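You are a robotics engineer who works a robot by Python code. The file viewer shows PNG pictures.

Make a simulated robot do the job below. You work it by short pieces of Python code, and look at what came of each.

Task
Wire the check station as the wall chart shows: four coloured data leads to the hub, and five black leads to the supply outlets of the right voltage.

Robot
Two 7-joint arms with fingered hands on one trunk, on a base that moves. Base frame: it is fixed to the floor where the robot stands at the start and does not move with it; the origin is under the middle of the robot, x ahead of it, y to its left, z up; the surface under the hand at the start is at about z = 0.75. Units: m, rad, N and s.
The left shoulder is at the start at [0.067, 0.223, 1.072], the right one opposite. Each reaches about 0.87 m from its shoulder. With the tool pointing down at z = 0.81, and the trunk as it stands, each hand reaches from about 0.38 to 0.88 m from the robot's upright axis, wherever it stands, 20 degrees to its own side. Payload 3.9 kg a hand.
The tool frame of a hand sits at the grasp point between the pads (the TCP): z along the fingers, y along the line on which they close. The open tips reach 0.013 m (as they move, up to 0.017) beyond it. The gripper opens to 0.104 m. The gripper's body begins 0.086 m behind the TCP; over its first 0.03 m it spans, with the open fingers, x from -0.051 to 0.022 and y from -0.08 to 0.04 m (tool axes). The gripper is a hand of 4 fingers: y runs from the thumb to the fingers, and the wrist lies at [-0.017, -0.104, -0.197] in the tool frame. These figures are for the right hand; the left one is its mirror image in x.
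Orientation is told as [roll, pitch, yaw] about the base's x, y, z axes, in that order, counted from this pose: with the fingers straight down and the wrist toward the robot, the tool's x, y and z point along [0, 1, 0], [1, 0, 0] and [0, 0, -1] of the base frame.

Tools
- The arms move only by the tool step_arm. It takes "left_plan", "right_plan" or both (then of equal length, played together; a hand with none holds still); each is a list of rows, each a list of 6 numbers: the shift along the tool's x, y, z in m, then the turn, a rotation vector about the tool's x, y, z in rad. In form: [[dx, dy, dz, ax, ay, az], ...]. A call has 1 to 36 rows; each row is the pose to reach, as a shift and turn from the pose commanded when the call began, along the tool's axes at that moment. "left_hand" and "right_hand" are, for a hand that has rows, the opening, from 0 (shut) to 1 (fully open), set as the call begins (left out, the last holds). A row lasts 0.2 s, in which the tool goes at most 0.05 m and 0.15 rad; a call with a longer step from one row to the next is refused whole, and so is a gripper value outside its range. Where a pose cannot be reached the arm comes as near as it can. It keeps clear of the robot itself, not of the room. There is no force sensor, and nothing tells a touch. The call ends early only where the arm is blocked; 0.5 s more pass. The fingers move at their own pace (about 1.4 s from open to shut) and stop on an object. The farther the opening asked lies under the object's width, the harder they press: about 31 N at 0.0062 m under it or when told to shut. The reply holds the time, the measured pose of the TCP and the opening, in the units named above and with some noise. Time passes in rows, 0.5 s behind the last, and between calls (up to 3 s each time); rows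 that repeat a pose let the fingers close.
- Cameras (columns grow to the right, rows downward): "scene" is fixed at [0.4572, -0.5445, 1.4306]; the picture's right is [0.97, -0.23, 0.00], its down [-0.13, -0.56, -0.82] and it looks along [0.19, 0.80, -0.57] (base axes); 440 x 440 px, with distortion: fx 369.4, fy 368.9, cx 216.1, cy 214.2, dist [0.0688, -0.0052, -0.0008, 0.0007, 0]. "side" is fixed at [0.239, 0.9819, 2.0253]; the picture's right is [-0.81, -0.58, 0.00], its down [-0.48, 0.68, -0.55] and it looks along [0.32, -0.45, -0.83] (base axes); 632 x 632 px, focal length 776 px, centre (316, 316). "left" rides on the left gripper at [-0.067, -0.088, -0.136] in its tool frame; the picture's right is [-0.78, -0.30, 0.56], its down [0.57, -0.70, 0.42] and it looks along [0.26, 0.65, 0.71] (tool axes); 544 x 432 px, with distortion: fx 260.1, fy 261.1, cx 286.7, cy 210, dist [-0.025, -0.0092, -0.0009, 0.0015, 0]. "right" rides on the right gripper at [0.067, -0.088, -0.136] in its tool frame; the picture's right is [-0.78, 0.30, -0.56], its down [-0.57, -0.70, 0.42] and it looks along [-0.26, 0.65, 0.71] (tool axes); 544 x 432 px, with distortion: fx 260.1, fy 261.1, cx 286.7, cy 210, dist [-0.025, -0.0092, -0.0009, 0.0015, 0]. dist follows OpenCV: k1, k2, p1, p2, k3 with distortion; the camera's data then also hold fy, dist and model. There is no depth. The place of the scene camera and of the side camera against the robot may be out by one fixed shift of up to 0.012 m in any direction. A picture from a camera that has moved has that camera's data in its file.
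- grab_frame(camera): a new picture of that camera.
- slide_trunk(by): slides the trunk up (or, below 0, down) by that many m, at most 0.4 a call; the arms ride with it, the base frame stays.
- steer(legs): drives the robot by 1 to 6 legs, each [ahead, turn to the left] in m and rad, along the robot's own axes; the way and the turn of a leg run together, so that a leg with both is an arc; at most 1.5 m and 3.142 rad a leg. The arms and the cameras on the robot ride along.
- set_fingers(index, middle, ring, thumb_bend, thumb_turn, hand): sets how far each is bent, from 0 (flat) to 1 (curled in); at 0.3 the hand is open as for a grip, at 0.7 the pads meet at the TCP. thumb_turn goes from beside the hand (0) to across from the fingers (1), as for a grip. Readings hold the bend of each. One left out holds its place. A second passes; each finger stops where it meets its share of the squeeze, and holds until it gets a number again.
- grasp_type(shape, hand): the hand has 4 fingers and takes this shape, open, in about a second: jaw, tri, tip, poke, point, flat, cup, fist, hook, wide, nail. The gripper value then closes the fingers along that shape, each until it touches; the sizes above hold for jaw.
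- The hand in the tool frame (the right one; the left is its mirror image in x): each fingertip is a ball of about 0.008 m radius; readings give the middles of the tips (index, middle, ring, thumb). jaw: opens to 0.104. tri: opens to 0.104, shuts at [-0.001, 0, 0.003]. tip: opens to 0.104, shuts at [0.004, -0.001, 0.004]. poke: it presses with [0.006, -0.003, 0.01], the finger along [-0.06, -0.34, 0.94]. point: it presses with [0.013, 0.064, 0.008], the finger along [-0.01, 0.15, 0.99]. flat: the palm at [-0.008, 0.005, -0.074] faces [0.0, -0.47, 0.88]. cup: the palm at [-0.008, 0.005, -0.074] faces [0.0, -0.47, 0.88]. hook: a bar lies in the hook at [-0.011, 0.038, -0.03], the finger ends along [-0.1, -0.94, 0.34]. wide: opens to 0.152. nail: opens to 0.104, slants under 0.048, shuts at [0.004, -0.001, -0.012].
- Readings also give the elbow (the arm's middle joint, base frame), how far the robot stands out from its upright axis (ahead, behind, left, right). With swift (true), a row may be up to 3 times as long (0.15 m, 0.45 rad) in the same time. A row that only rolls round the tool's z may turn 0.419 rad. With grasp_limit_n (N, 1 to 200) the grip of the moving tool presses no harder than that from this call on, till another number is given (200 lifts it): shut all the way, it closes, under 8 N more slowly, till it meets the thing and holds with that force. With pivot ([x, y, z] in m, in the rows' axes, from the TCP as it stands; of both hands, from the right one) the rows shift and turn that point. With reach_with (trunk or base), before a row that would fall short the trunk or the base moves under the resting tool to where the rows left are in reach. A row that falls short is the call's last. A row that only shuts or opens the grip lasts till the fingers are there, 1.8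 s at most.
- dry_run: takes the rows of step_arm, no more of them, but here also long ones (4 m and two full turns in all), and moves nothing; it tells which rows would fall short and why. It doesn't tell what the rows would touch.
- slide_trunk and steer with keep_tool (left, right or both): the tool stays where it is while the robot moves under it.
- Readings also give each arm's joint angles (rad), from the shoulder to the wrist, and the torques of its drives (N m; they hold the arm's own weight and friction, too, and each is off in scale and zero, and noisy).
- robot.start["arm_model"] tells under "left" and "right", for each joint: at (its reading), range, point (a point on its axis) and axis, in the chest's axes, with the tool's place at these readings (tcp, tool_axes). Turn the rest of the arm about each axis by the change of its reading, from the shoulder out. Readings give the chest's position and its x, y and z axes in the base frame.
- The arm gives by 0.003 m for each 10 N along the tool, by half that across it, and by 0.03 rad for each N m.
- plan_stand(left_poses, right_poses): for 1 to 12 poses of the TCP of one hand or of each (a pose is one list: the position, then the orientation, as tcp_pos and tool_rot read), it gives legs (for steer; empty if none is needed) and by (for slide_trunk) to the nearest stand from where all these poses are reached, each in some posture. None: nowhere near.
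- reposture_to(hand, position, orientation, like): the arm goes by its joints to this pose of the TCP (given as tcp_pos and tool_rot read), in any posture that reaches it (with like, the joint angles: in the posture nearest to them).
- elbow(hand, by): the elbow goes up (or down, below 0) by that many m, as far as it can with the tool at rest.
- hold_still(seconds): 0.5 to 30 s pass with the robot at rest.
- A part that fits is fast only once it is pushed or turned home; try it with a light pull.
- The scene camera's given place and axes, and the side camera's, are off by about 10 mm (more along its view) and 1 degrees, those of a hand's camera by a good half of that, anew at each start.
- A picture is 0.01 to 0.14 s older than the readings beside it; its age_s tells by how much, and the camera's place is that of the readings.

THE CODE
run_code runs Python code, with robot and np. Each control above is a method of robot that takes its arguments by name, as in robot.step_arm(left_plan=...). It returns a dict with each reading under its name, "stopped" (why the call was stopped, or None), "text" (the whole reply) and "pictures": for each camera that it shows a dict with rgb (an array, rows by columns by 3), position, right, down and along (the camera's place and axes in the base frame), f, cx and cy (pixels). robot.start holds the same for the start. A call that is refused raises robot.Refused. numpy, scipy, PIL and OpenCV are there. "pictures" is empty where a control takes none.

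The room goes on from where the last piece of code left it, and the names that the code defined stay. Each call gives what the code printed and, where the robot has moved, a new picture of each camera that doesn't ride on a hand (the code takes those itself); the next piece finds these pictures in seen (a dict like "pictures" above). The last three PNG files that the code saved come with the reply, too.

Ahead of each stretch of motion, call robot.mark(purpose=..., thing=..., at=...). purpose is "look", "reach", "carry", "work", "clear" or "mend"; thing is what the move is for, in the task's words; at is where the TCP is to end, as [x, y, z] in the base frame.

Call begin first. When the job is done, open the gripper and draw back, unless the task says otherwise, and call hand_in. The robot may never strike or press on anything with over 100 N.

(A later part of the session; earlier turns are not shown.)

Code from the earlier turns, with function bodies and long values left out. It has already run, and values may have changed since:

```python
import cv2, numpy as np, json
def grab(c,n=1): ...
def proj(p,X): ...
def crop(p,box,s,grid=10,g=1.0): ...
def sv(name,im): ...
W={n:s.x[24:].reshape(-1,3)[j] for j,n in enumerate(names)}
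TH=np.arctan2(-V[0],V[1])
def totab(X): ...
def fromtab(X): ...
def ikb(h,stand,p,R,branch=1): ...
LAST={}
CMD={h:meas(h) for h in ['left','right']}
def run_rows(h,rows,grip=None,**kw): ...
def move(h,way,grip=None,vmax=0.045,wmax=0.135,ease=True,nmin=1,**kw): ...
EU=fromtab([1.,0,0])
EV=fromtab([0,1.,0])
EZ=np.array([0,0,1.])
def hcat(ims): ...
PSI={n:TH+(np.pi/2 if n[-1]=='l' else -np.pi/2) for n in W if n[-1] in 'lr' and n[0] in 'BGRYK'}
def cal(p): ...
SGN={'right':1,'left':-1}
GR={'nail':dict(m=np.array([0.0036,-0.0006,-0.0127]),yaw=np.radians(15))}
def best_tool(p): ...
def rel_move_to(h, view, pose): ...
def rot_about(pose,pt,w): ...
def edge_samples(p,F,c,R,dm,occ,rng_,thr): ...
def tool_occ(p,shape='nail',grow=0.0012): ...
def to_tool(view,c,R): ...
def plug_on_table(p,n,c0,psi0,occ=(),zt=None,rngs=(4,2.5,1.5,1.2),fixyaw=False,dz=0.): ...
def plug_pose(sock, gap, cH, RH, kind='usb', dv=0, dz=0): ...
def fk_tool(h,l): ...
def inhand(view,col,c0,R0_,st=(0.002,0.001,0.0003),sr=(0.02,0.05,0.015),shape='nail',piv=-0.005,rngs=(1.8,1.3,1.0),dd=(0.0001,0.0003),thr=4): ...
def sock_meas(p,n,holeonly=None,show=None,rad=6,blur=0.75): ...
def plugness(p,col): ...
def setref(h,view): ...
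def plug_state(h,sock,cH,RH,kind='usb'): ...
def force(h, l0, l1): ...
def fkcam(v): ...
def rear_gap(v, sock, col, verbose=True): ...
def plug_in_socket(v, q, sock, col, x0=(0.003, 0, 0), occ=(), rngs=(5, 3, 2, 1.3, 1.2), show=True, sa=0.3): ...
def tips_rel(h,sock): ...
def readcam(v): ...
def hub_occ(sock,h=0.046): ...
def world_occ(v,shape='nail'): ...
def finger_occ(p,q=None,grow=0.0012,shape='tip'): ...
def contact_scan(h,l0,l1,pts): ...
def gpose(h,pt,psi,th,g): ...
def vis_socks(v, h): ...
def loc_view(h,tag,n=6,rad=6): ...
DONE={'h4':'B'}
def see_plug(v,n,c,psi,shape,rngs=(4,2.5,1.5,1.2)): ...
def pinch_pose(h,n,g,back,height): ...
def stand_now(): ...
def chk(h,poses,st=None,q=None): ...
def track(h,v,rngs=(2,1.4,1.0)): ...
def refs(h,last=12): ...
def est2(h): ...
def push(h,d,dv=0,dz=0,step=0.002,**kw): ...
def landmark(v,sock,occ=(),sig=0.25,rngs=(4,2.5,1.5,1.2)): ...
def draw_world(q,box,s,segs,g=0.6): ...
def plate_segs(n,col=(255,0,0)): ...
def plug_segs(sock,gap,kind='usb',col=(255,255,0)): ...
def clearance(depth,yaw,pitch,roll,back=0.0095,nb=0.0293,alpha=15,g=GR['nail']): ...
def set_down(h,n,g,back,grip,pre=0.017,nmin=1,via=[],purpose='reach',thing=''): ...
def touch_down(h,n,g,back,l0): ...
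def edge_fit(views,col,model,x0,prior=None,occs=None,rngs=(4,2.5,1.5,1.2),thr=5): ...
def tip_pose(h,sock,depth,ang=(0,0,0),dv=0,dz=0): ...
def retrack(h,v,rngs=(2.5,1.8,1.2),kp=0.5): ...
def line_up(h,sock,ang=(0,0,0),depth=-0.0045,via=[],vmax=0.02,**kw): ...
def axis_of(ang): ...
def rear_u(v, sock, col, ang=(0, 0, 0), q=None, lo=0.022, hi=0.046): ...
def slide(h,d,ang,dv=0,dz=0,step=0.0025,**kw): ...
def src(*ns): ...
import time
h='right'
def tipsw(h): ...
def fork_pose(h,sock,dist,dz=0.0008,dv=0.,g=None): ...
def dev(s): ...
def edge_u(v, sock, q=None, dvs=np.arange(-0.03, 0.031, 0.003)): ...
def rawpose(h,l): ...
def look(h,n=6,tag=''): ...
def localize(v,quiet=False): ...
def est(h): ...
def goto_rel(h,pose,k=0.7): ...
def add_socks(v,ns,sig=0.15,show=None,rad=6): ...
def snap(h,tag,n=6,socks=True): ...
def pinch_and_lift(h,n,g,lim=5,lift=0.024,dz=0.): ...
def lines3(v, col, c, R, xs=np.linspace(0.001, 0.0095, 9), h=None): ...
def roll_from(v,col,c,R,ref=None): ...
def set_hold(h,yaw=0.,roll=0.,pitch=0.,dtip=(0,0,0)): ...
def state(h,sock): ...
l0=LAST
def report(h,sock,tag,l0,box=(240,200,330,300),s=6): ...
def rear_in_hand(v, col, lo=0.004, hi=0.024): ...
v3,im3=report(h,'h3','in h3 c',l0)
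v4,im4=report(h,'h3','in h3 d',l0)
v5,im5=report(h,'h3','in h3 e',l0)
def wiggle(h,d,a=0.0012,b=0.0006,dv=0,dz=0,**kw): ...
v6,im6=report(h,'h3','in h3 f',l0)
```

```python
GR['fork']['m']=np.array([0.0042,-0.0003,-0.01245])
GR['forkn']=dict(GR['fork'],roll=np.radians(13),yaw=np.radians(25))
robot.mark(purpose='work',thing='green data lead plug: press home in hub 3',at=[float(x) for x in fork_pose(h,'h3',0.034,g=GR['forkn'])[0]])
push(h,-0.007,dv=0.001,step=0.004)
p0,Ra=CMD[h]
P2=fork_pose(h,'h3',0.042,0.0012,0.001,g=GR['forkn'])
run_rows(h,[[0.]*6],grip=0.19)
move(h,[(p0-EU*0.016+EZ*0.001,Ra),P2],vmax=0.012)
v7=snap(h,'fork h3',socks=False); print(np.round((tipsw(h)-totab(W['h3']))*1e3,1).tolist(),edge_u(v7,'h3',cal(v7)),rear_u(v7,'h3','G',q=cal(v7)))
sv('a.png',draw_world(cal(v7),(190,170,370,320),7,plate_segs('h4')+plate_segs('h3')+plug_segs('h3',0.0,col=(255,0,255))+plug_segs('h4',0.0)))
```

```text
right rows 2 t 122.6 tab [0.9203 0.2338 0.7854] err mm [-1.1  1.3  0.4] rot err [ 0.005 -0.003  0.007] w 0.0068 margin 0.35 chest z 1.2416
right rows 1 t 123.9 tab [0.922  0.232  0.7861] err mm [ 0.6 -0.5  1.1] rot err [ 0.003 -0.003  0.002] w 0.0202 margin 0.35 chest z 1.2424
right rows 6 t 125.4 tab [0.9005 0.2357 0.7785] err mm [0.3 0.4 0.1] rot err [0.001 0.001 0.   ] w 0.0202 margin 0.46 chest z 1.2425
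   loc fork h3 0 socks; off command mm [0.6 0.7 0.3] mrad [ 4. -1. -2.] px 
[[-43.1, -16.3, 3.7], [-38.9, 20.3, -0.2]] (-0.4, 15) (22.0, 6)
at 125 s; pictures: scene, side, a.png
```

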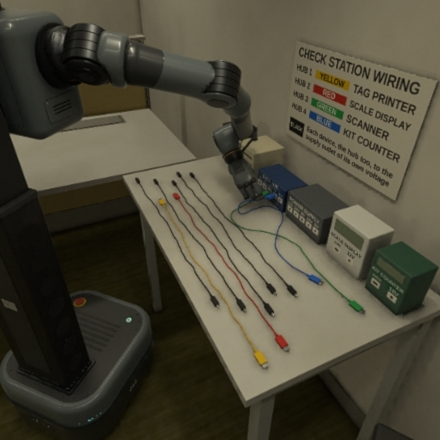

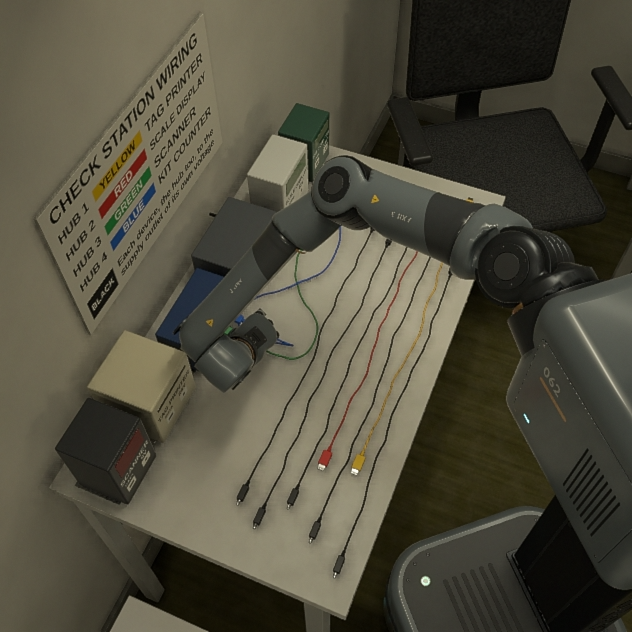

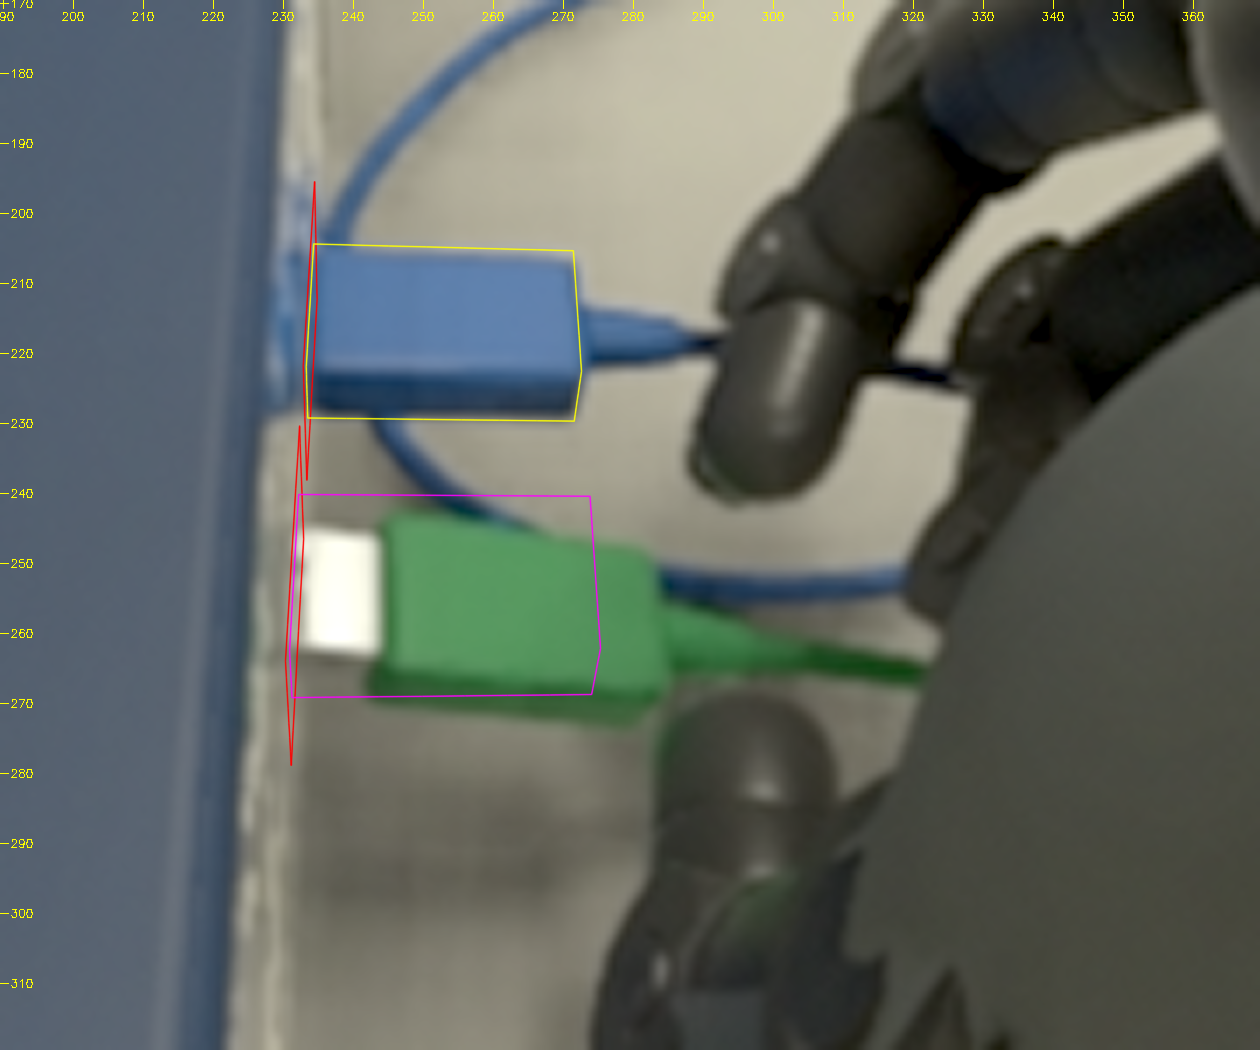

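```python
q=cal(v7); occ=finger_occ(v7,shape='nail')
cG,RG,im=plug_in_socket(v7,q,'h3','G',x0=(0.007,np.radians(-10),0),occ=occ,sa=0.3)
print('rear centre rel socket',np.round(totab(cG-RG[:,0]*0.0133-W['h3'])*1e3,1))
def plug_corners(v,q,sock,pix):
    pass
sv('a.png',hcat([im,crop(v7,(225,230,315,290),10,5,0.7)]))
S=grab('scene',8); D_=grab('side',8); print(proj(cal(dict(S,cam='scene',hand=None)),cG),proj(cal(dict(D_,cam='side',hand=None)),cG))
sv('b.png',draw_world(cal(dict(S,cam='scene',hand=None)),(235,175,295,215),24,plug_segs('h3',0.007,col=(255,0,255))+plug_segs('h4',0.0)))
```

```text
h3 gap 7.0 pitch -13.0 yaw 0.5 shift [0.5 0.1] [(67, 0.08)]
rear centre rel socket [-32.8   0.2  -7.5]
[[263.96489452 192.75602356]] [[230.82747085 332.32774338]]
at 125 s; pictures: a.png, b.png
```

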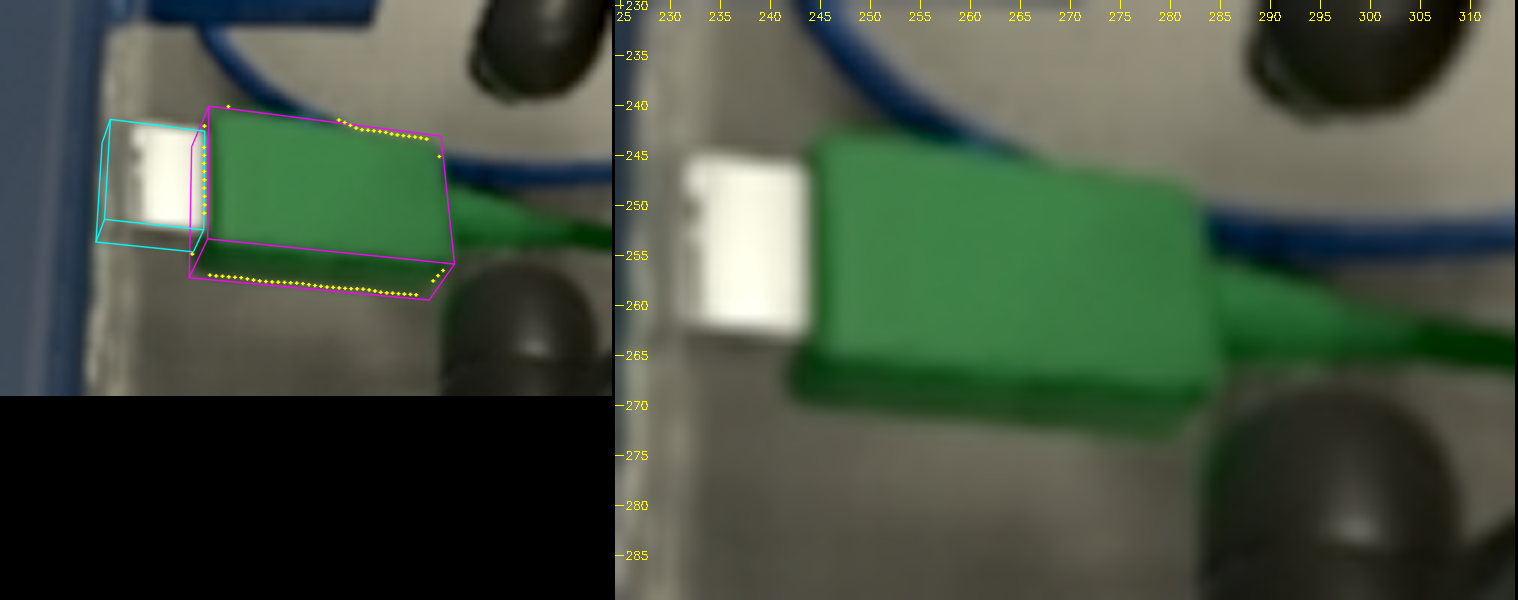

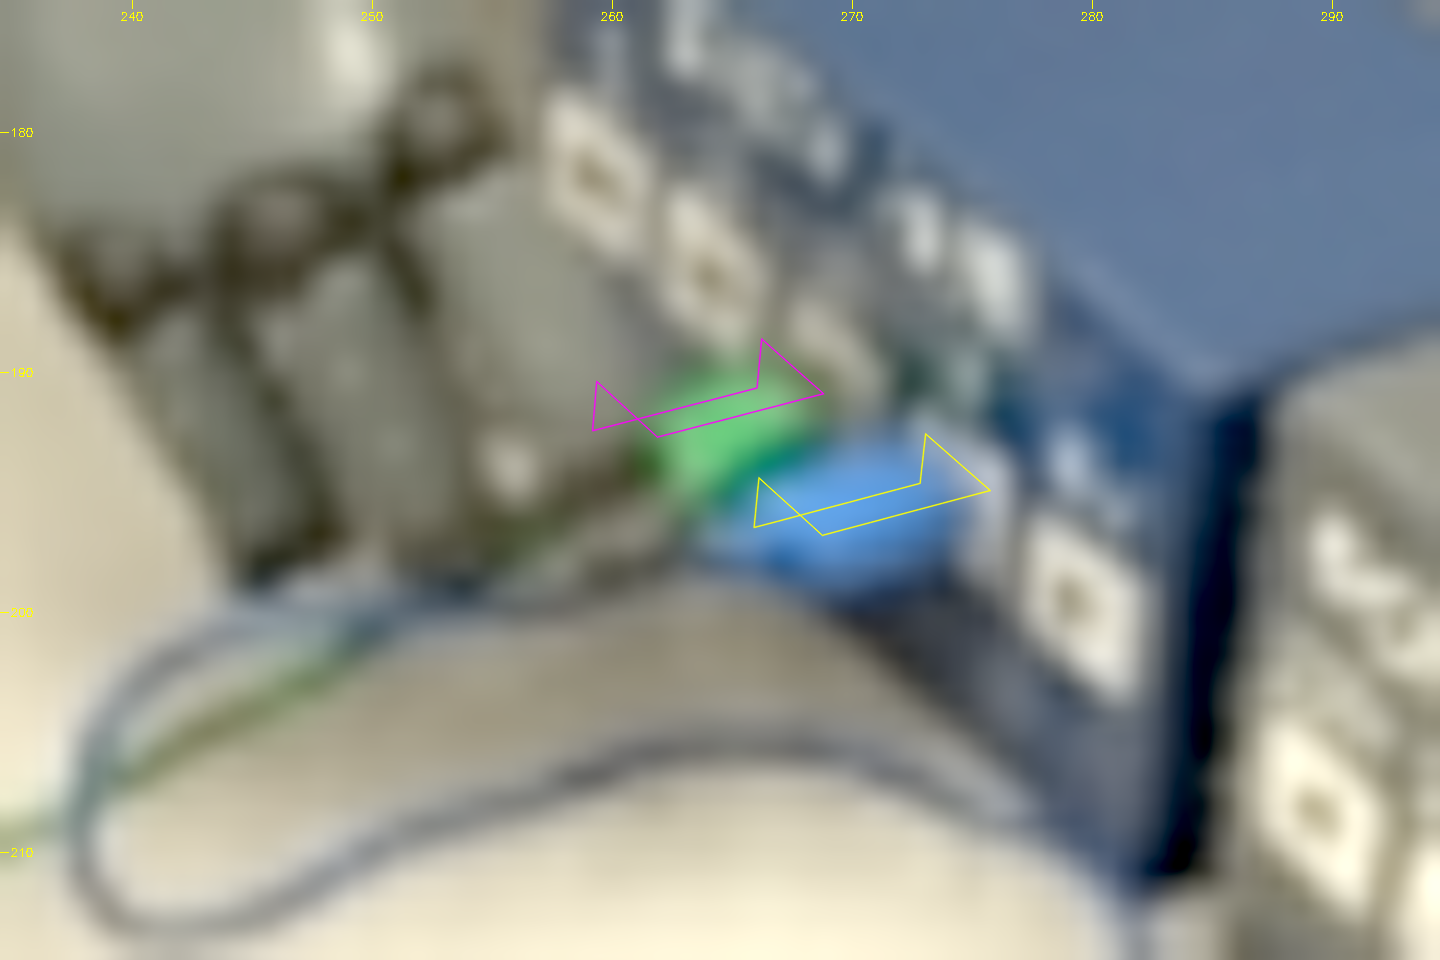

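```python
gf=GR['forkn']
robot.mark(purpose='mend',thing='green data lead plug: lift level and press home in hub 3',at=[float(x) for x in fork_pose(h,'h3',0.034,g=gf)[0]])
move(h,[goto_rel(h,fork_pose(h,'h3',0.0465,-0.0065,0.0008,g=gf))],vmax=0.005)
run_rows(h,[[0.]*6],grip=0.05,grasp_limit_n=12)
v8=snap(h,'fork h3 b',socks=False); l0=LAST; print(np.round((tipsw(h)-totab(W['h3']))*1e3,1).tolist())
cG,RG,im=plug_in_socket(v8,cal(v8),'h3','G',x0=(0.007,np.radians(-13),0),occ=finger_occ(v8,shape='nail'),sa=0.3); print('rear centre rel socket',np.round(totab(cG-RG[:,0]*0.0133-W['h3'])*1e3,1))
sv('a.png',hcat([im,crop(v8,(210,190,340,300),8,10,0.6)]))
```

```text
right rows 4 t 126.4 tab [0.8958 0.2357 0.7707] err mm [0.5 1.1 0.2] rot err [ 0.003  0.003 -0.001] w 0.0203 margin 0.47 chest z 1.2424
right rows 1 t 127.7 tab [0.8956 0.2357 0.7707] err mm [0.3 1.1 0.2] rot err [ 0.005  0.002 -0.001] w 0.0053 margin 0.47 chest z 1.2424
   loc fork h3 b 0 socks; off command mm [0.4 1.2 0.4] mrad [ 6.  1. -3.] px 
[[-46.8, -7.3, -3.8], [-46.1, 12.3, -6.5]]
    h3 gap 7.3 pitch -12.2 yaw -0.8 shift [0.5 0.2] [(74, 0.09)]
rear centre rel socket [-33.2   1.   -7. ]
at 128 s; pictures: scene, side, a.png
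```

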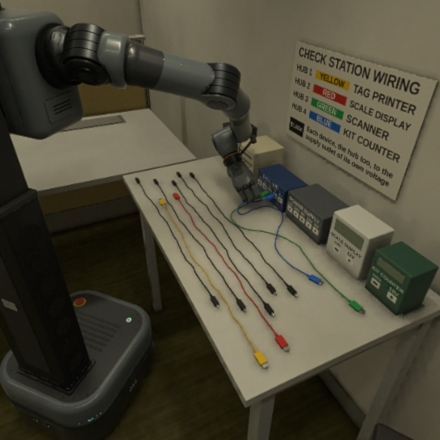

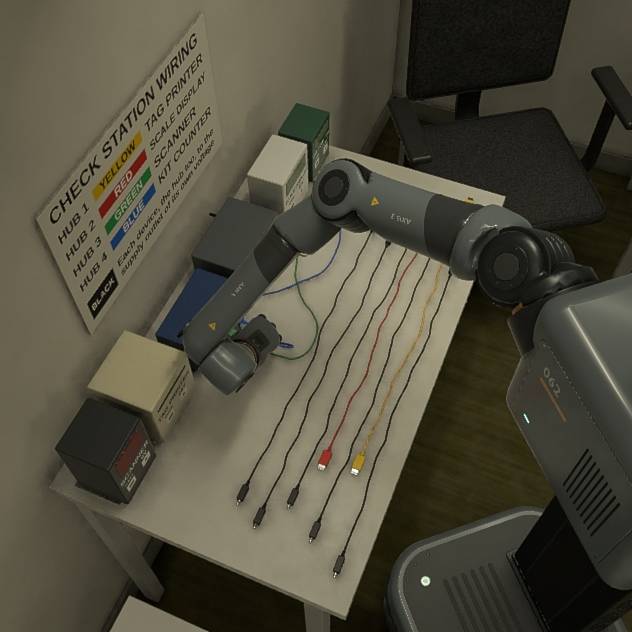

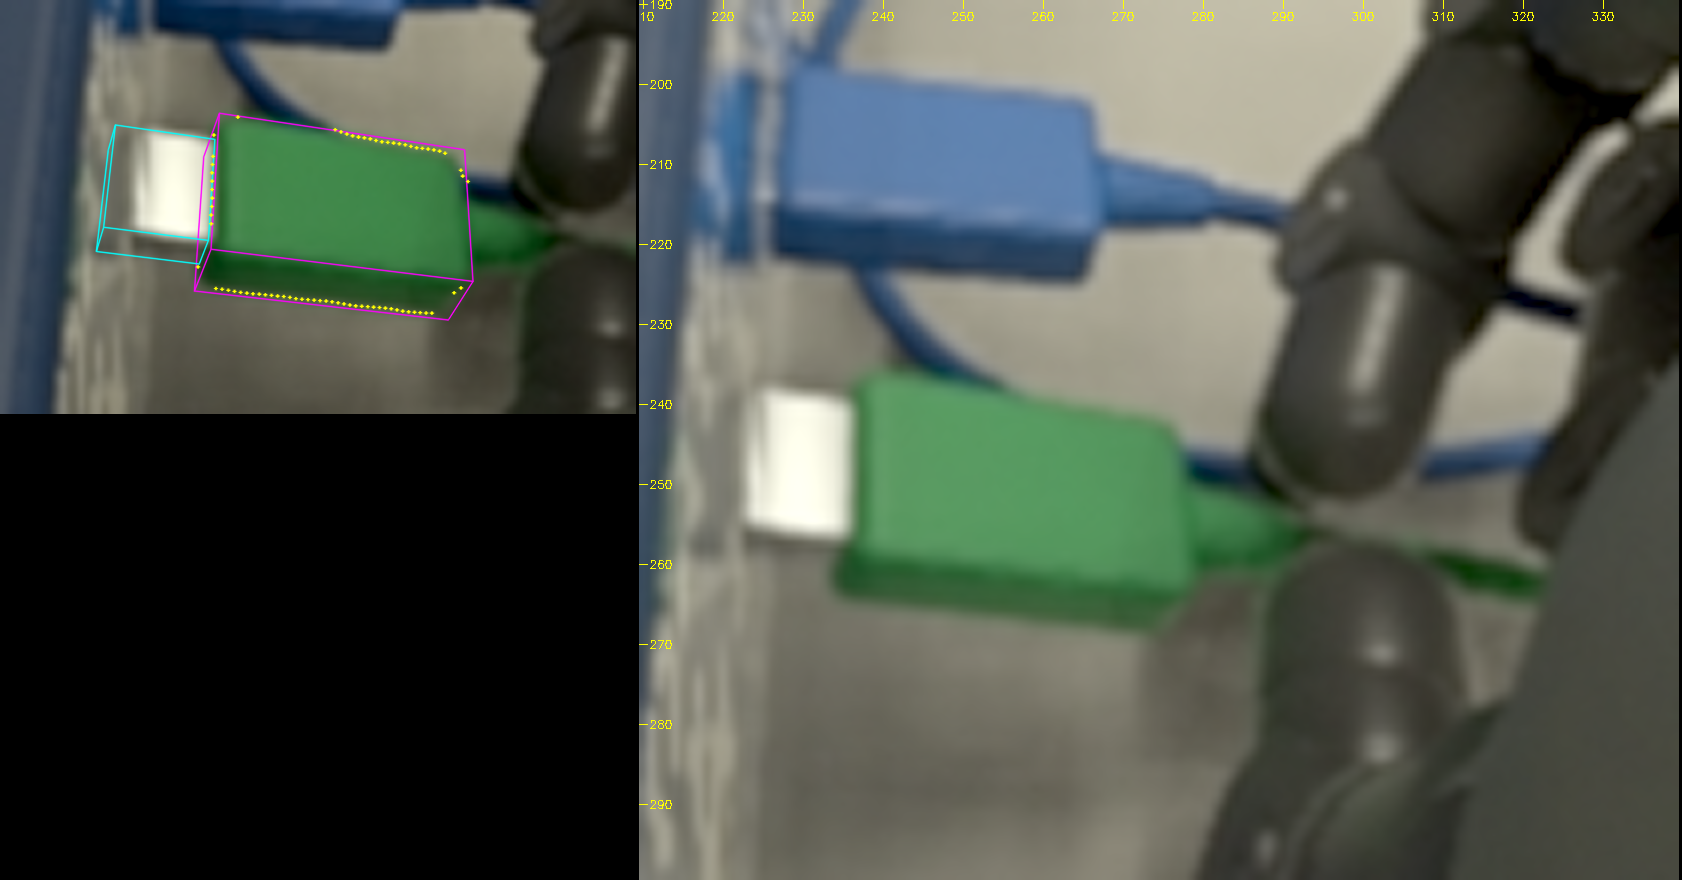

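```python
p0,Ra=CMD[h]
a=p0+EU*0.004-EZ*0.0025; b=p0+EU*0.0085-EZ*0.002-EV*0.0004
move(h,[(a,Ra),(b,Ra)],vmax=0.003,ease=False)
def fork_look(h,sock,col,tag,x0,l0):
    v=snap(h,tag,4,socks=False); print('   F',force(h,l0,LAST),np.round((tipsw(h)-totab(W[sock]))*1e3,1).tolist())
    try:
        c,R,im=plug_in_socket(v,cal(v),sock,col,x0=x0,occ=finger_occ(v,shape='nail'),sa=0.3); print('    rear centre',np.round(totab(c-R[:,0]*0.0133-W[sock])*1e3,1))
    except Exception as e: print('fit failed',e)
    return v,crop(v,(215,200,325,300),5,10,0.6)
v9,i1=fork_look(h,'h3','G','fork h3 c',(0.007,np.radians(-12),0),l0)
move(h,[(CMD[h][0]+EZ*0.008+EU*0.0005,Ra)],vmax=0.003,ease=False)
v9,i2=fork_look(h,'h3','G','fork h3 d',(0.0065,np.radians(-3),0),l0)
sv('a.png',hcat([i1,i2]))
```

```text
right rows 4 t 128.9 tab [0.9012 0.2366 0.7685] err mm [-2.6  2.4  0. ] rot err [ 0.004  0.003 -0.003] w 0.0057 margin 0.48 chest z 1.2419
   loc fork h3 c 0 socks; off command mm [-2.5  1.3 -0.2] mrad [ 5.  2. -5.] px 
   F [-4.8  1.4  0.1] [[-41.0, -10.6, -6.9], [-41.1, 12.8, -10.2]]
    h3 gap 8.1 pitch -15.6 yaw 0.4 shift [-0.   0.1] [(68, 0.08)]
    rear centre [-33.4  -0.3  -9.2]
right rows 3 t 130.0 tab [0.9012 0.2335 0.7771] err mm [-3.1 -0.7  0.6] rot err [ 0.004  0.003 -0.003] w 0.0047 margin 0.47 chest z 1.2419
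   loc fork h3 d 0 socks; off command mm [-3.4 -0.4 -0.7] mrad [ 5.  3. -5.] px 
   F [-6.7 -0.  -1.4] [[-40.4, -11.4, -0.8], [-41.6, 11.2, -2.7]]
    h3 gap 7.4 pitch -3.6 yaw 3.3 shift [0.1 0.4] [(71, 0.15)]
    rear centre [-33.9  -1.9  -1.7]
at 130 s; pictures: scene, side, a.png
```

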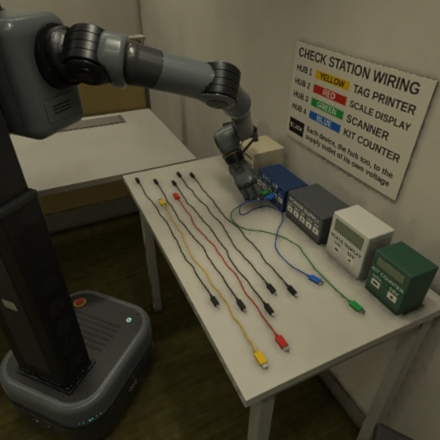

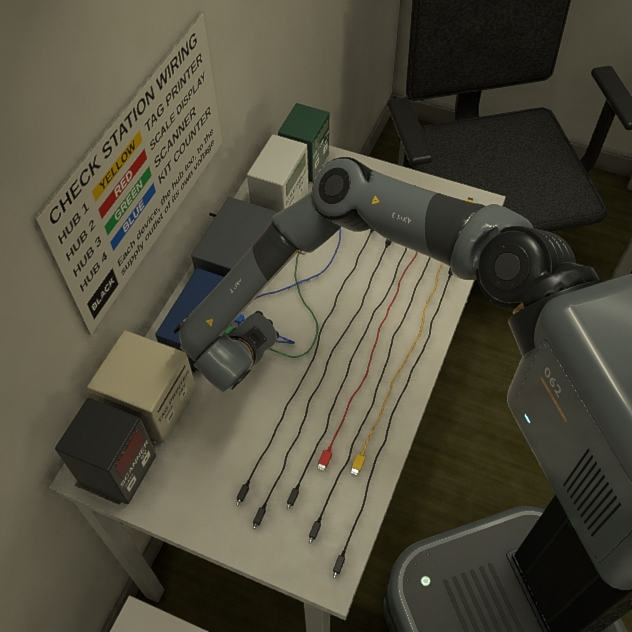

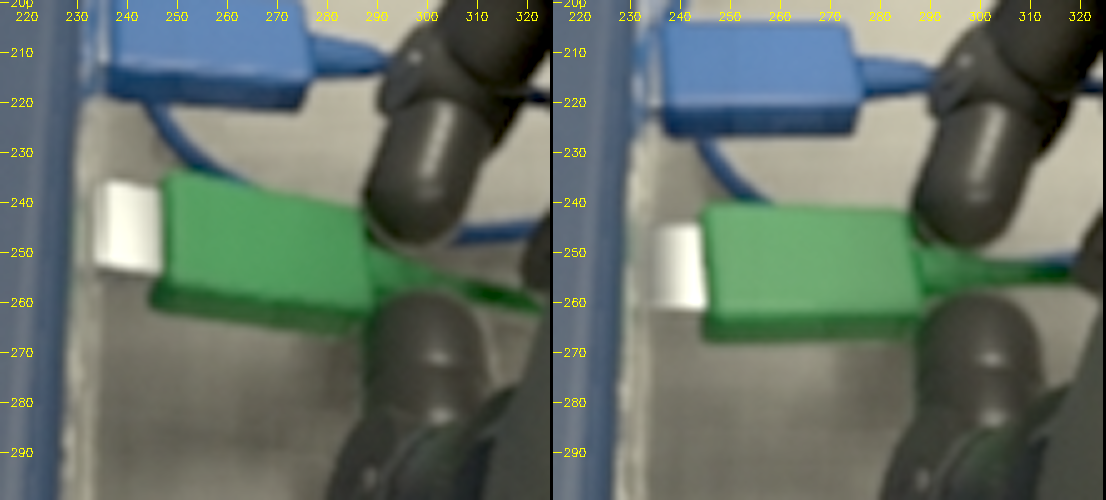

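```python
ims=[]
for d,dv,dz in ((0.003,0.0015,0.001),(0.004,0.0005,0)):
    push(h,d,dv=dv,dz=dz,step=0.002); v9,i2=fork_look(h,'h3','G','fork h3 e',(0.005,0,0),l0); ims.append(i2)
sv('a.png',hcat(ims))
```

```text
right rows 2 t 130.8 tab [0.9026 0.2354 0.7776] err mm [-4.7 -0.3  0.1] rot err [ 0.005  0.005 -0.003] w 0.0066 margin 0.47 chest z 1.2411
   loc fork h3 e 0 socks; off command mm [-4.6 -0.8 -0.8] mrad [ 5.  4. -5.] px 
   F [-9.5 -1.7 -2.2] [[-39.7, -10.2, 1.6], [-39.7, 12.3, -1.7]]
    h3 gap 5.5 pitch -2.6 yaw 2.7 shift [1.7 2.3] [(73, 0.08)]
    rear centre [-32.    0.1   0.8]
right rows 3 t 131.7 tab [0.906  0.2361 0.7755] err mm [-5.3 -0.1 -2. ] rot err [ 0.005  0.002 -0.005] w 0.006 margin 0.47 chest z 1.2411
   loc fork h3 e 0 socks; off command mm [-5.  -0.4 -1.5] mrad [ 5.  2. -6.] px 
   F [-10.6  -1.6  -1.5] [[-36.2, -9.3, 0.8], [-36.2, 13.2, -2.5]]
    h3 gap 2.0 pitch -4.3 yaw 2.5 shift [2.1 1.9] [(77, 0.09)]
    rear centre [-28.4   0.8  -0.2]
at 132 s; pictures: scene, side, a.png
```

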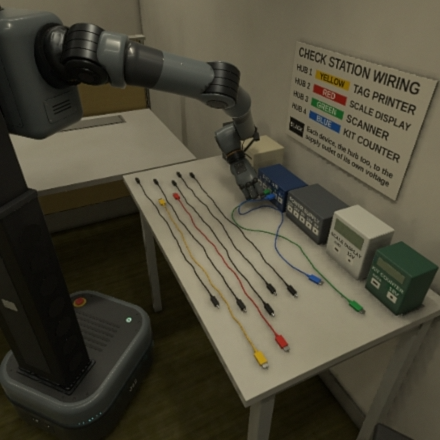

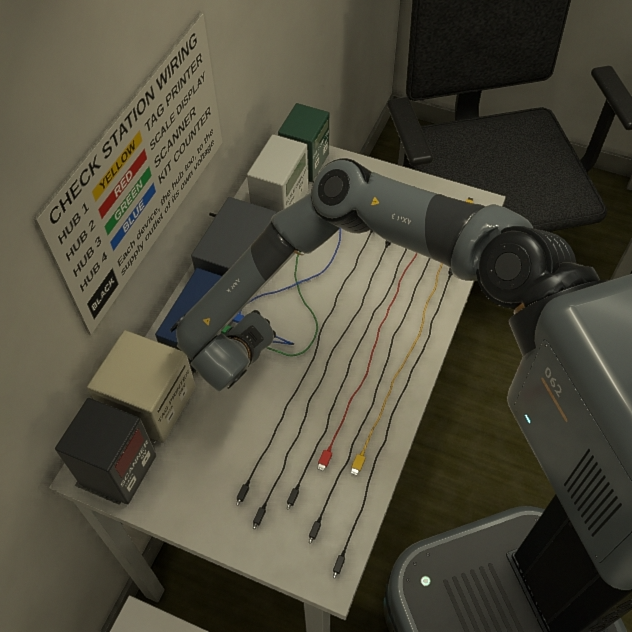

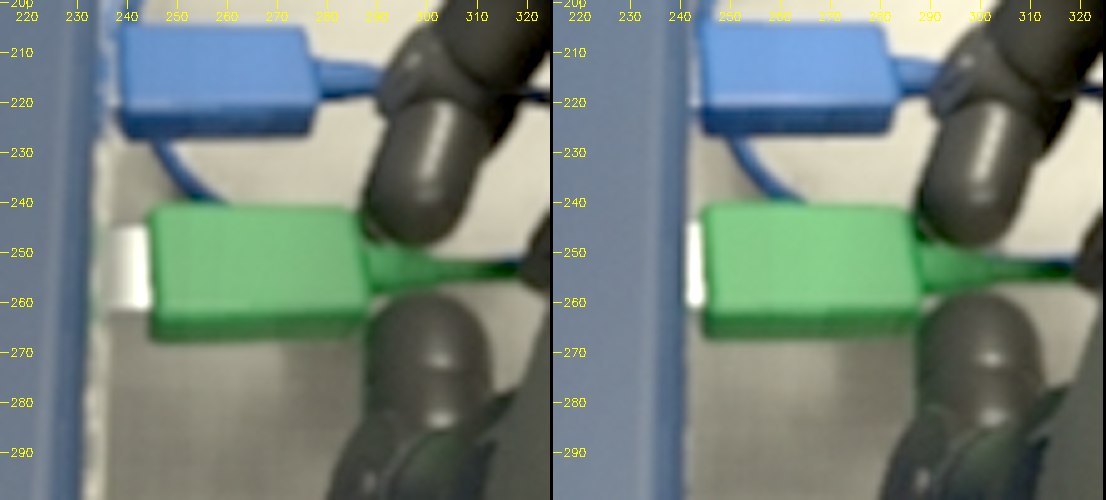

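```python
push(h,0.005,dz=0.0005,step=0.002); v9,i1=fork_look(h,'h3','G','home h3',(0.001,0,0),l0)
robot.mark(purpose='clear',thing='green data lead plug in hub 3',at=[float(x) for x in CMD[h][0]-EU*0.022+EZ*0.025])
p0,Ra=CMD[h]
move(h,[(p0-EU*0.013,Ra)],vmax=0.008)
move(h,[(p0-EU*0.020+EZ*0.028,Ra)],grip=0.2,vmax=0.015)
v9=snap(h,'after h3',6,socks=False)
sv('a.png',hcat([i1,draw_world(cal(v9),(190,200,310,310),8,plate_segs('h3')+plug_segs('h3',0.0,col=(255,0,255))+plug_segs('h4',0.0))]))
```

```text
right rows 3 t 132.9 tab [0.9078 0.235  0.7773] err mm [-8.4 -1.1 -0.7] rot err [ 0.001  0.003 -0.003] w 0.0067 margin 0.47 chest z 1.242
   loc home h3 0 socks; off command mm [-9.1  0.2 -0.8] mrad [ 3.  3. -5.] px 
   F [-17.3  -1.5  -0.9] [[-35.5, -8.0, 2.4], [-34.2, 14.0, -2.2]]
    h3 gap 0.7 pitch -1.4 yaw 0.3 shift [2.3 2.2] [(76, 0.17)]
    rear centre [-27.3   2.1   1.6]
right rows 3 t 133.9 tab [0.9033 0.2374 0.7777] err mm [ 0.1  1.2 -0.3] rot err [0.005 0.    0.   ] w 0.0038 margin 0.47 chest z 1.2426
right rows 4 t 135.1 tab [0.8962 0.2373 0.807 ] err mm [-0.   1.1  1. ] rot err [ 0.006  0.004 -0.   ] w 0.021 margin 0.42 chest z 1.2426
   loc after h3 0 socks; off command mm [-0.1  1.   0.2] mrad [ 7.  2. -2.] px
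at 135 s; pictures: scene, side, a.png
```

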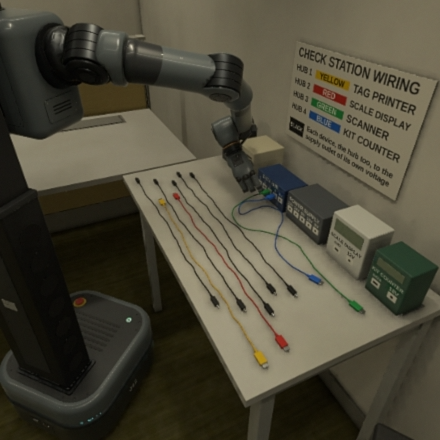

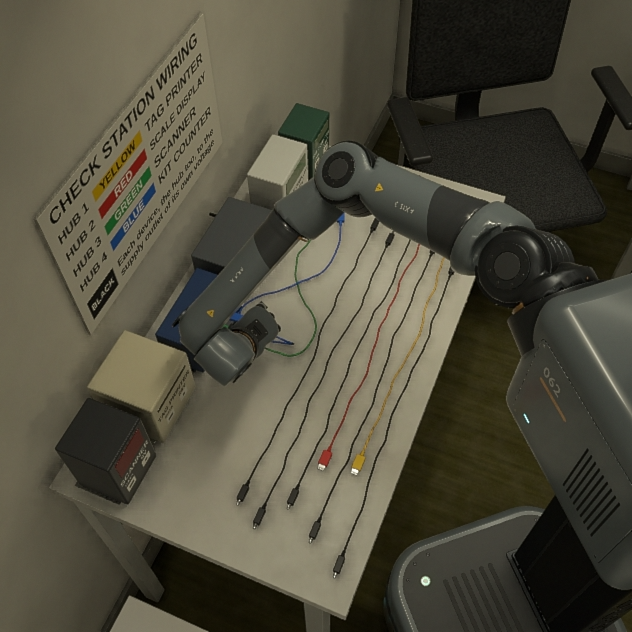

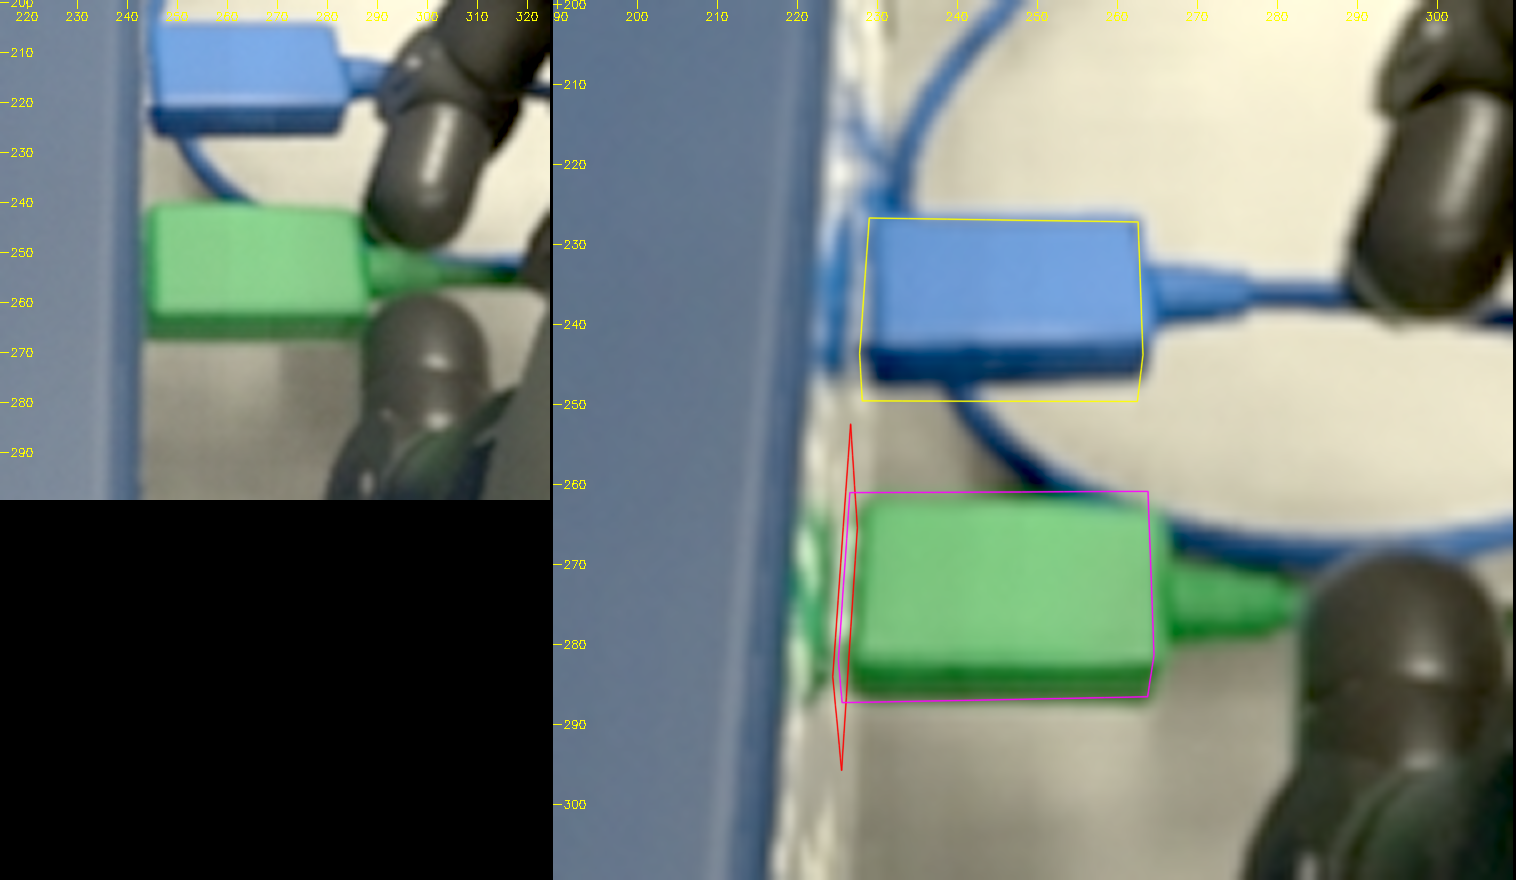

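```python
DONE['h3']='G'
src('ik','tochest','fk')
gN=GR['nail']
def pick_pose(h,n,g=gN):
    c=W[n].copy(); c[2]=0.757; return gpose(h,c,PSI[n],g['th'],g)
def ins_pose(h,s,roll=3,th=8,yaw=16.5):
    g=dict(gN,roll=np.radians(roll),th=np.radians(th),yaw=np.radians(yaw)); return gpose(h,W[s]-EU*0.022+EZ*0.004,TH,g['th'],g)
JOBS={'right':[('pk '+n,pick_pose('right',n)) for n in ('K1l','K2l','K3l','Rl','K4l','Yl','K5l')]+[(s,ins_pose('right',s,r_)) for s,r_ in (('scP',3),('prP',3),('h1',17),('h2',17),('hP',-20),('p1',20),('p4',3))],
      'left':[('pk '+n,pick_pose('left',n)) for n in ('Gr','Br','K1r','K2r','K3r','Rr','K4r','Yr','K5r')]+[(s,ins_pose('left',s,r_)) for s,r_ in (('scD',3),('prD',3),('p2',20),('p3',20),('p5',20),('sdD',3),('sdP',3),('kcD',3),('kcP',3))]}
def stand(u,v,hd,z): p=fromtab([u,v,0]); return np.array([p[0],p[1],TH+np.radians(hd),z])
t0=time.time()
for hh in ('right','left'):
    print(hh,[j[0] for j in JOBS[hh]])
    for vv in (0.0,0.15,0.3):
        for z in (1.15,1.25,1.35):
            print(vv,z,' '.join('%5.2f'%ikb(hh,stand(0.275,vv,0,z),*j[1])[0] for j in JOBS[hh]))
print(time.time()-t0)
```

```text
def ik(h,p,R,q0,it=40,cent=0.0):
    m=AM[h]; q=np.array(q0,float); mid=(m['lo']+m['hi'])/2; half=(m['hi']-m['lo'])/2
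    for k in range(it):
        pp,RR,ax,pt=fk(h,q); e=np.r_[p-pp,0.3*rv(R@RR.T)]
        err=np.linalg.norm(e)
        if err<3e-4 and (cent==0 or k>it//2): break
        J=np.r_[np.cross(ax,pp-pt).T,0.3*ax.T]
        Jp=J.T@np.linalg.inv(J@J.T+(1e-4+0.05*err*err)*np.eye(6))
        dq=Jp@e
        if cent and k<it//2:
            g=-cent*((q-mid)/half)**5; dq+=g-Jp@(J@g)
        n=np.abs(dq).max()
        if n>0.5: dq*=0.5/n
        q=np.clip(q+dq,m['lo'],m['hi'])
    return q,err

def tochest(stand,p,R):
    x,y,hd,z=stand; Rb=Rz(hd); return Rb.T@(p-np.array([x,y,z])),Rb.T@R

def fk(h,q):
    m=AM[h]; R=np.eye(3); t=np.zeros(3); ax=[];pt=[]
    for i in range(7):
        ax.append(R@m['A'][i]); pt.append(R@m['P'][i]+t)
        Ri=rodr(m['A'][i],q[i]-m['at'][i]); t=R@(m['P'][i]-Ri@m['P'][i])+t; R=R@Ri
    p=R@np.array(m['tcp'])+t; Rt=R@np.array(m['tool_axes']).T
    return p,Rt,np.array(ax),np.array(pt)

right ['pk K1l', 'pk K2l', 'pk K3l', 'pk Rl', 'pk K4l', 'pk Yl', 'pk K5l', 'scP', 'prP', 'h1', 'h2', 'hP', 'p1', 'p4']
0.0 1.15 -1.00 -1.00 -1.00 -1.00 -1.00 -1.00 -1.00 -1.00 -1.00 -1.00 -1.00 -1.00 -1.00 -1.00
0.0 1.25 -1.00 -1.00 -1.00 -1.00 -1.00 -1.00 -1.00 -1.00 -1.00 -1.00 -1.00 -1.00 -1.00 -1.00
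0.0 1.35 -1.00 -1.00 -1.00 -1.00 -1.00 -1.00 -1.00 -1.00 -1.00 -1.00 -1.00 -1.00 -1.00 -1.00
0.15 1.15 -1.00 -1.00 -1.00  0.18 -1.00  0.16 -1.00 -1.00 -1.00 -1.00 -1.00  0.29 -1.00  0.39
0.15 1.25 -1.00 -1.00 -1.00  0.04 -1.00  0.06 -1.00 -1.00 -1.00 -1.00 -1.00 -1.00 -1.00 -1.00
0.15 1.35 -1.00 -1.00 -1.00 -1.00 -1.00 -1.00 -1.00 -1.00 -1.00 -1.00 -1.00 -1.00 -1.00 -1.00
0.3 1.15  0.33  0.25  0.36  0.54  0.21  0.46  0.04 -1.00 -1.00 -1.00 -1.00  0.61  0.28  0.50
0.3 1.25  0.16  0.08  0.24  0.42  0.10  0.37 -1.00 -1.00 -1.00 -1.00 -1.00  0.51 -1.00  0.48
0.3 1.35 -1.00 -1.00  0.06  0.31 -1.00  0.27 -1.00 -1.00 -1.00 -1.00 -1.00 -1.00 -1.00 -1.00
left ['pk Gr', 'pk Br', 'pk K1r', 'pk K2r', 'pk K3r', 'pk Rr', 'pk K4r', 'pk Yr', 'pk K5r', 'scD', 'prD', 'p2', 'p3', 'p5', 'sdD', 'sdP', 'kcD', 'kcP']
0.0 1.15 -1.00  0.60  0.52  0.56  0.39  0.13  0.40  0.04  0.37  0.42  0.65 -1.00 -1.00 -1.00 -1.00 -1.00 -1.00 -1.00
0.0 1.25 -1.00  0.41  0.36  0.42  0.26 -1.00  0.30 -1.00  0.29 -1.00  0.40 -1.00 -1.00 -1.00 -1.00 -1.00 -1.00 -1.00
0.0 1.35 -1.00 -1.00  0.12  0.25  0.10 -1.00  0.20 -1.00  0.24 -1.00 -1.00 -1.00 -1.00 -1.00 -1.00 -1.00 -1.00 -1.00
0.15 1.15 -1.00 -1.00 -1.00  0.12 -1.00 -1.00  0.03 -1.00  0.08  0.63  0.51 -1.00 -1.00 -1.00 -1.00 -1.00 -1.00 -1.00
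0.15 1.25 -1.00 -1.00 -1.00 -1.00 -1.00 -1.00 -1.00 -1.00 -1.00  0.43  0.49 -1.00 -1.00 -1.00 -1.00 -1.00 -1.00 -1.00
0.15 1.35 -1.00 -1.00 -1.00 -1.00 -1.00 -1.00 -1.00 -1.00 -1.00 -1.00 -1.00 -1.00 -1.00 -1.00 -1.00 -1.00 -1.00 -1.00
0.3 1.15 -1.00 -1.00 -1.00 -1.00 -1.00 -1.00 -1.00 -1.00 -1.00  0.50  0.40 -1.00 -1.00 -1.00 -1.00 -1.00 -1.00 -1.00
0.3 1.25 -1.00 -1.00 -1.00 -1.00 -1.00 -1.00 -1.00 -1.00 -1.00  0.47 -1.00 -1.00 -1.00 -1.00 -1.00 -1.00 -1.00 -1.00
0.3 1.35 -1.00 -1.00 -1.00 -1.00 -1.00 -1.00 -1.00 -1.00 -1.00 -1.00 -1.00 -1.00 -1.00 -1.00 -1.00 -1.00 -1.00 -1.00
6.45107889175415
at 135 s; pictures: none, as the robot has not moved
```

```python
t0=time.time()
for hh in ('right','left'):
    print(hh,[j[0] for j in JOBS[hh]])
    for uu,vv,hd in ((0.40,0.15,0),(0.40,0.25,0),(0.40,0.05,0),(0.35,0.15,15*SGN[hh]),(0.35,0.15,30*SGN[hh]),(0.28,0.15+0.1*SGN[hh],30*SGN[hh]),(0.28,0.15+0.1*SGN[hh],45*SGN[hh]),(0.28,0.15+0.2*SGN[hh],30*SGN[hh])):
        for z in (1.15,1.27):
            print('%.2f %5.2f %3d %.2f'%(uu,vv,hd,z),' '.join('%5.2f'%ikb(hh,stand(uu,vv,hd,z),*j[1])[0] for j in JOBS[hh]))
print(time.time()-t0)
S=grab('scene',8); D_=grab('side',8)
sv('a.png',crop(S,(0,0,440,440),4,20,0.55)); sv('b.png',crop(D_,(0,0,632,632),3,40,0.6))
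```

```text
right ['pk K1l', 'pk K2l', 'pk K3l', 'pk Rl', 'pk K4l', 'pk Yl', 'pk K5l', 'scP', 'prP', 'h1', 'h2', 'hP', 'p1', 'p4']
0.40  0.15   0 1.15 -1.00 -1.00 -1.00  0.02 -1.00 -1.00 -1.00 -1.00 -1.00 -1.00 -1.00  0.60  0.15  0.42
0.40  0.15   0 1.27 -1.00 -1.00 -1.00 -1.00 -1.00 -1.00 -1.00 -1.00 -1.00 -1.00 -1.00  0.63 -1.00  0.50
0.40  0.25   0 1.15  0.12  0.01  0.09  0.21 -1.00  0.11 -1.00 -1.00 -1.00  0.06  0.11  0.63  0.26  0.45
0.40  0.25   0 1.27 -1.00 -1.00  0.00  0.15 -1.00  0.09 -1.00 -1.00 -1.00 -1.00 -1.00  0.75  0.30  0.57
0.40  0.05   0 1.15 -1.00 -1.00 -1.00 -1.00 -1.00 -1.00 -1.00 -1.00 -1.00 -1.00 -1.00  0.47 -1.00  0.37
0.40  0.05   0 1.27 -1.00 -1.00 -1.00 -1.00 -1.00 -1.00 -1.00 -1.00 -1.00 -1.00 -1.00  0.18 -1.00  0.43
0.35  0.15  15 1.15  0.12 -1.00  0.14  0.30 -1.00  0.22 -1.00 -1.00 -1.00 -1.00 -1.00  0.61  0.19  0.42
0.35  0.15  15 1.27 -1.00 -1.00 -1.00  0.18 -1.00  0.13 -1.00 -1.00 -1.00 -1.00 -1.00  0.73  0.25  0.53
0.35  0.15  30 1.15  0.48  0.35  0.42  0.52  0.22  0.40  0.00 -1.00 -1.00  0.06  0.12  0.63  0.23  0.41
0.35  0.15  30 1.27  0.25  0.09  0.25  0.40  0.04  0.31 -1.00 -1.00 -1.00 -1.00 -1.00  0.78  0.31  0.57
0.28  0.25  30 1.15  0.65  0.64  0.59  0.50  0.56  0.46  0.37 -1.00  0.25  0.17  0.20  0.66  0.27  0.49
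0.28  0.25  30 1.27  0.59  0.52  0.53  0.43  0.42  0.38  0.24 -1.00 -1.00 -1.00 -1.00  0.83  0.40  0.67
0.28  0.25  45 1.15  0.66  0.63  0.57  0.37  0.55  0.34  0.57 -1.00  0.33  0.23  0.25  0.81  0.29  0.64
0.28  0.25  45 1.27  0.56  0.57  0.51  0.42  0.51  0.35  0.49 -1.00  0.43  0.33  0.36  0.98  0.46  0.80
0.28  0.35  30 1.15  0.59  0.59  0.52  0.27  0.50  0.23  0.50 -1.00  0.35  0.25  0.27  0.74  0.33  0.61
0.28  0.35  30 1.27  0.46  0.51  0.43  0.31  0.43  0.23  0.41 -1.00  0.46  0.36  0.39  0.92  0.49  0.79
left ['pk Gr', 'pk Br', 'pk K1r', 'pk K2r', 'pk K3r', 'pk Rr', 'pk K4r', 'pk Yr', 'pk K5r', 'scD', 'prD', 'p2', 'p3', 'p5', 'sdD', 'sdP', 'kcD', 'kcP']
0.40  0.15   0 1.15 -1.00  0.14  0.00  0.04 -1.00 -1.00 -1.00 -1.00 -1.00  0.57  0.47 -1.00 -1.00 -1.00 -1.00 -1.00 -1.00 -1.00
0.40  0.15   0 1.27 -1.00 -1.00 -1.00 -1.00 -1.00 -1.00 -1.00 -1.00 -1.00  0.74  0.61 -1.00 -1.00 -1.00 -1.00 -1.00 -1.00 -1.00
0.40  0.25   0 1.15 -1.00 -1.00 -1.00 -1.00 -1.00 -1.00 -1.00 -1.00 -1.00  0.49  0.44 -1.00 -1.00 -1.00 -1.00 -1.00 -1.00 -1.00
0.40  0.25   0 1.27 -1.00 -1.00 -1.00 -1.00 -1.00 -1.00 -1.00 -1.00 -1.00  0.64  0.54 -1.00 -1.00 -1.00 -1.00 -1.00 -1.00 -1.00
0.40  0.05   0 1.15  0.02  0.44  0.28  0.28  0.11 -1.00  0.09 -1.00  0.03  0.69  0.53  0.15  0.10 -1.00 -1.00 -1.00 -1.00 -1.00
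0.40  0.05   0 1.27 -1.00  0.27  0.15  0.17  0.02 -1.00  0.04 -1.00  0.04  0.81  0.70 -1.00 -1.00 -1.00 -1.00 -1.00 -1.00 -1.00
0.35  0.15 -15 1.15 -1.00  0.48  0.33  0.35  0.16 -1.00  0.17 -1.00  0.13  0.63  0.48  0.05 -1.00 -1.00 -1.00 -1.00 -1.00 -1.00
0.35  0.15 -15 1.27 -1.00  0.25  0.13  0.19 -1.00 -1.00  0.05 -1.00  0.06  0.81  0.65 -1.00 -1.00 -1.00 -1.00 -1.00 -1.00 -1.00
0.35  0.15 -30 1.15  0.41  0.66  0.64  0.61  0.43  0.17  0.39  0.00  0.31  0.66  0.55  0.15  0.11 -1.00 -1.00 -1.00 -1.00 -1.00
0.35  0.15 -30 1.27 -1.00  0.60  0.46  0.46  0.27 -1.00  0.27 -1.00  0.23  0.93  0.73  0.21 -1.00 -1.00 -1.00 -1.00 -1.00 -1.00
0.28  0.05 -30 1.15  0.73  0.59  0.63  0.58  0.58  0.55  0.52  0.40  0.48  0.81  0.71  0.21  0.19  0.11  0.24 -1.00 -1.00 -1.00
0.28  0.05 -30 1.27  0.45  0.50  0.53  0.50  0.52  0.38  0.46  0.25  0.40  0.71  0.88  0.31 -1.00 -1.00 -1.00 -1.00 -1.00 -1.00
0.28  0.05 -45 1.15  0.70  0.48  0.55  0.48  0.56  0.60  0.48  0.59  0.39  0.65  0.59  0.24  0.23  0.19  0.32  0.27 -1.00 -1.00
0.28  0.05 -45 1.27  0.65  0.39  0.44  0.42  0.50  0.56  0.43  0.53  0.36  0.72  0.94  0.37  0.34  0.28  0.41 -1.00 -1.00 -1.00
0.28 -0.05 -30 1.15  0.65  0.41  0.45  0.40  0.50  0.56  0.36  0.56  0.28  0.68  0.81  0.27  0.26  0.22  0.34  0.30 -1.00 -1.00
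0.28 -0.05 -30 1.27  0.57  0.29  0.33  0.29  0.42  0.50  0.33  0.45  0.25 -1.00  0.83  0.40  0.37  0.32  0.45 -1.00 -1.00 -1.00
6.088127851486206
at 135 s; pictures: a.png, b.png
```

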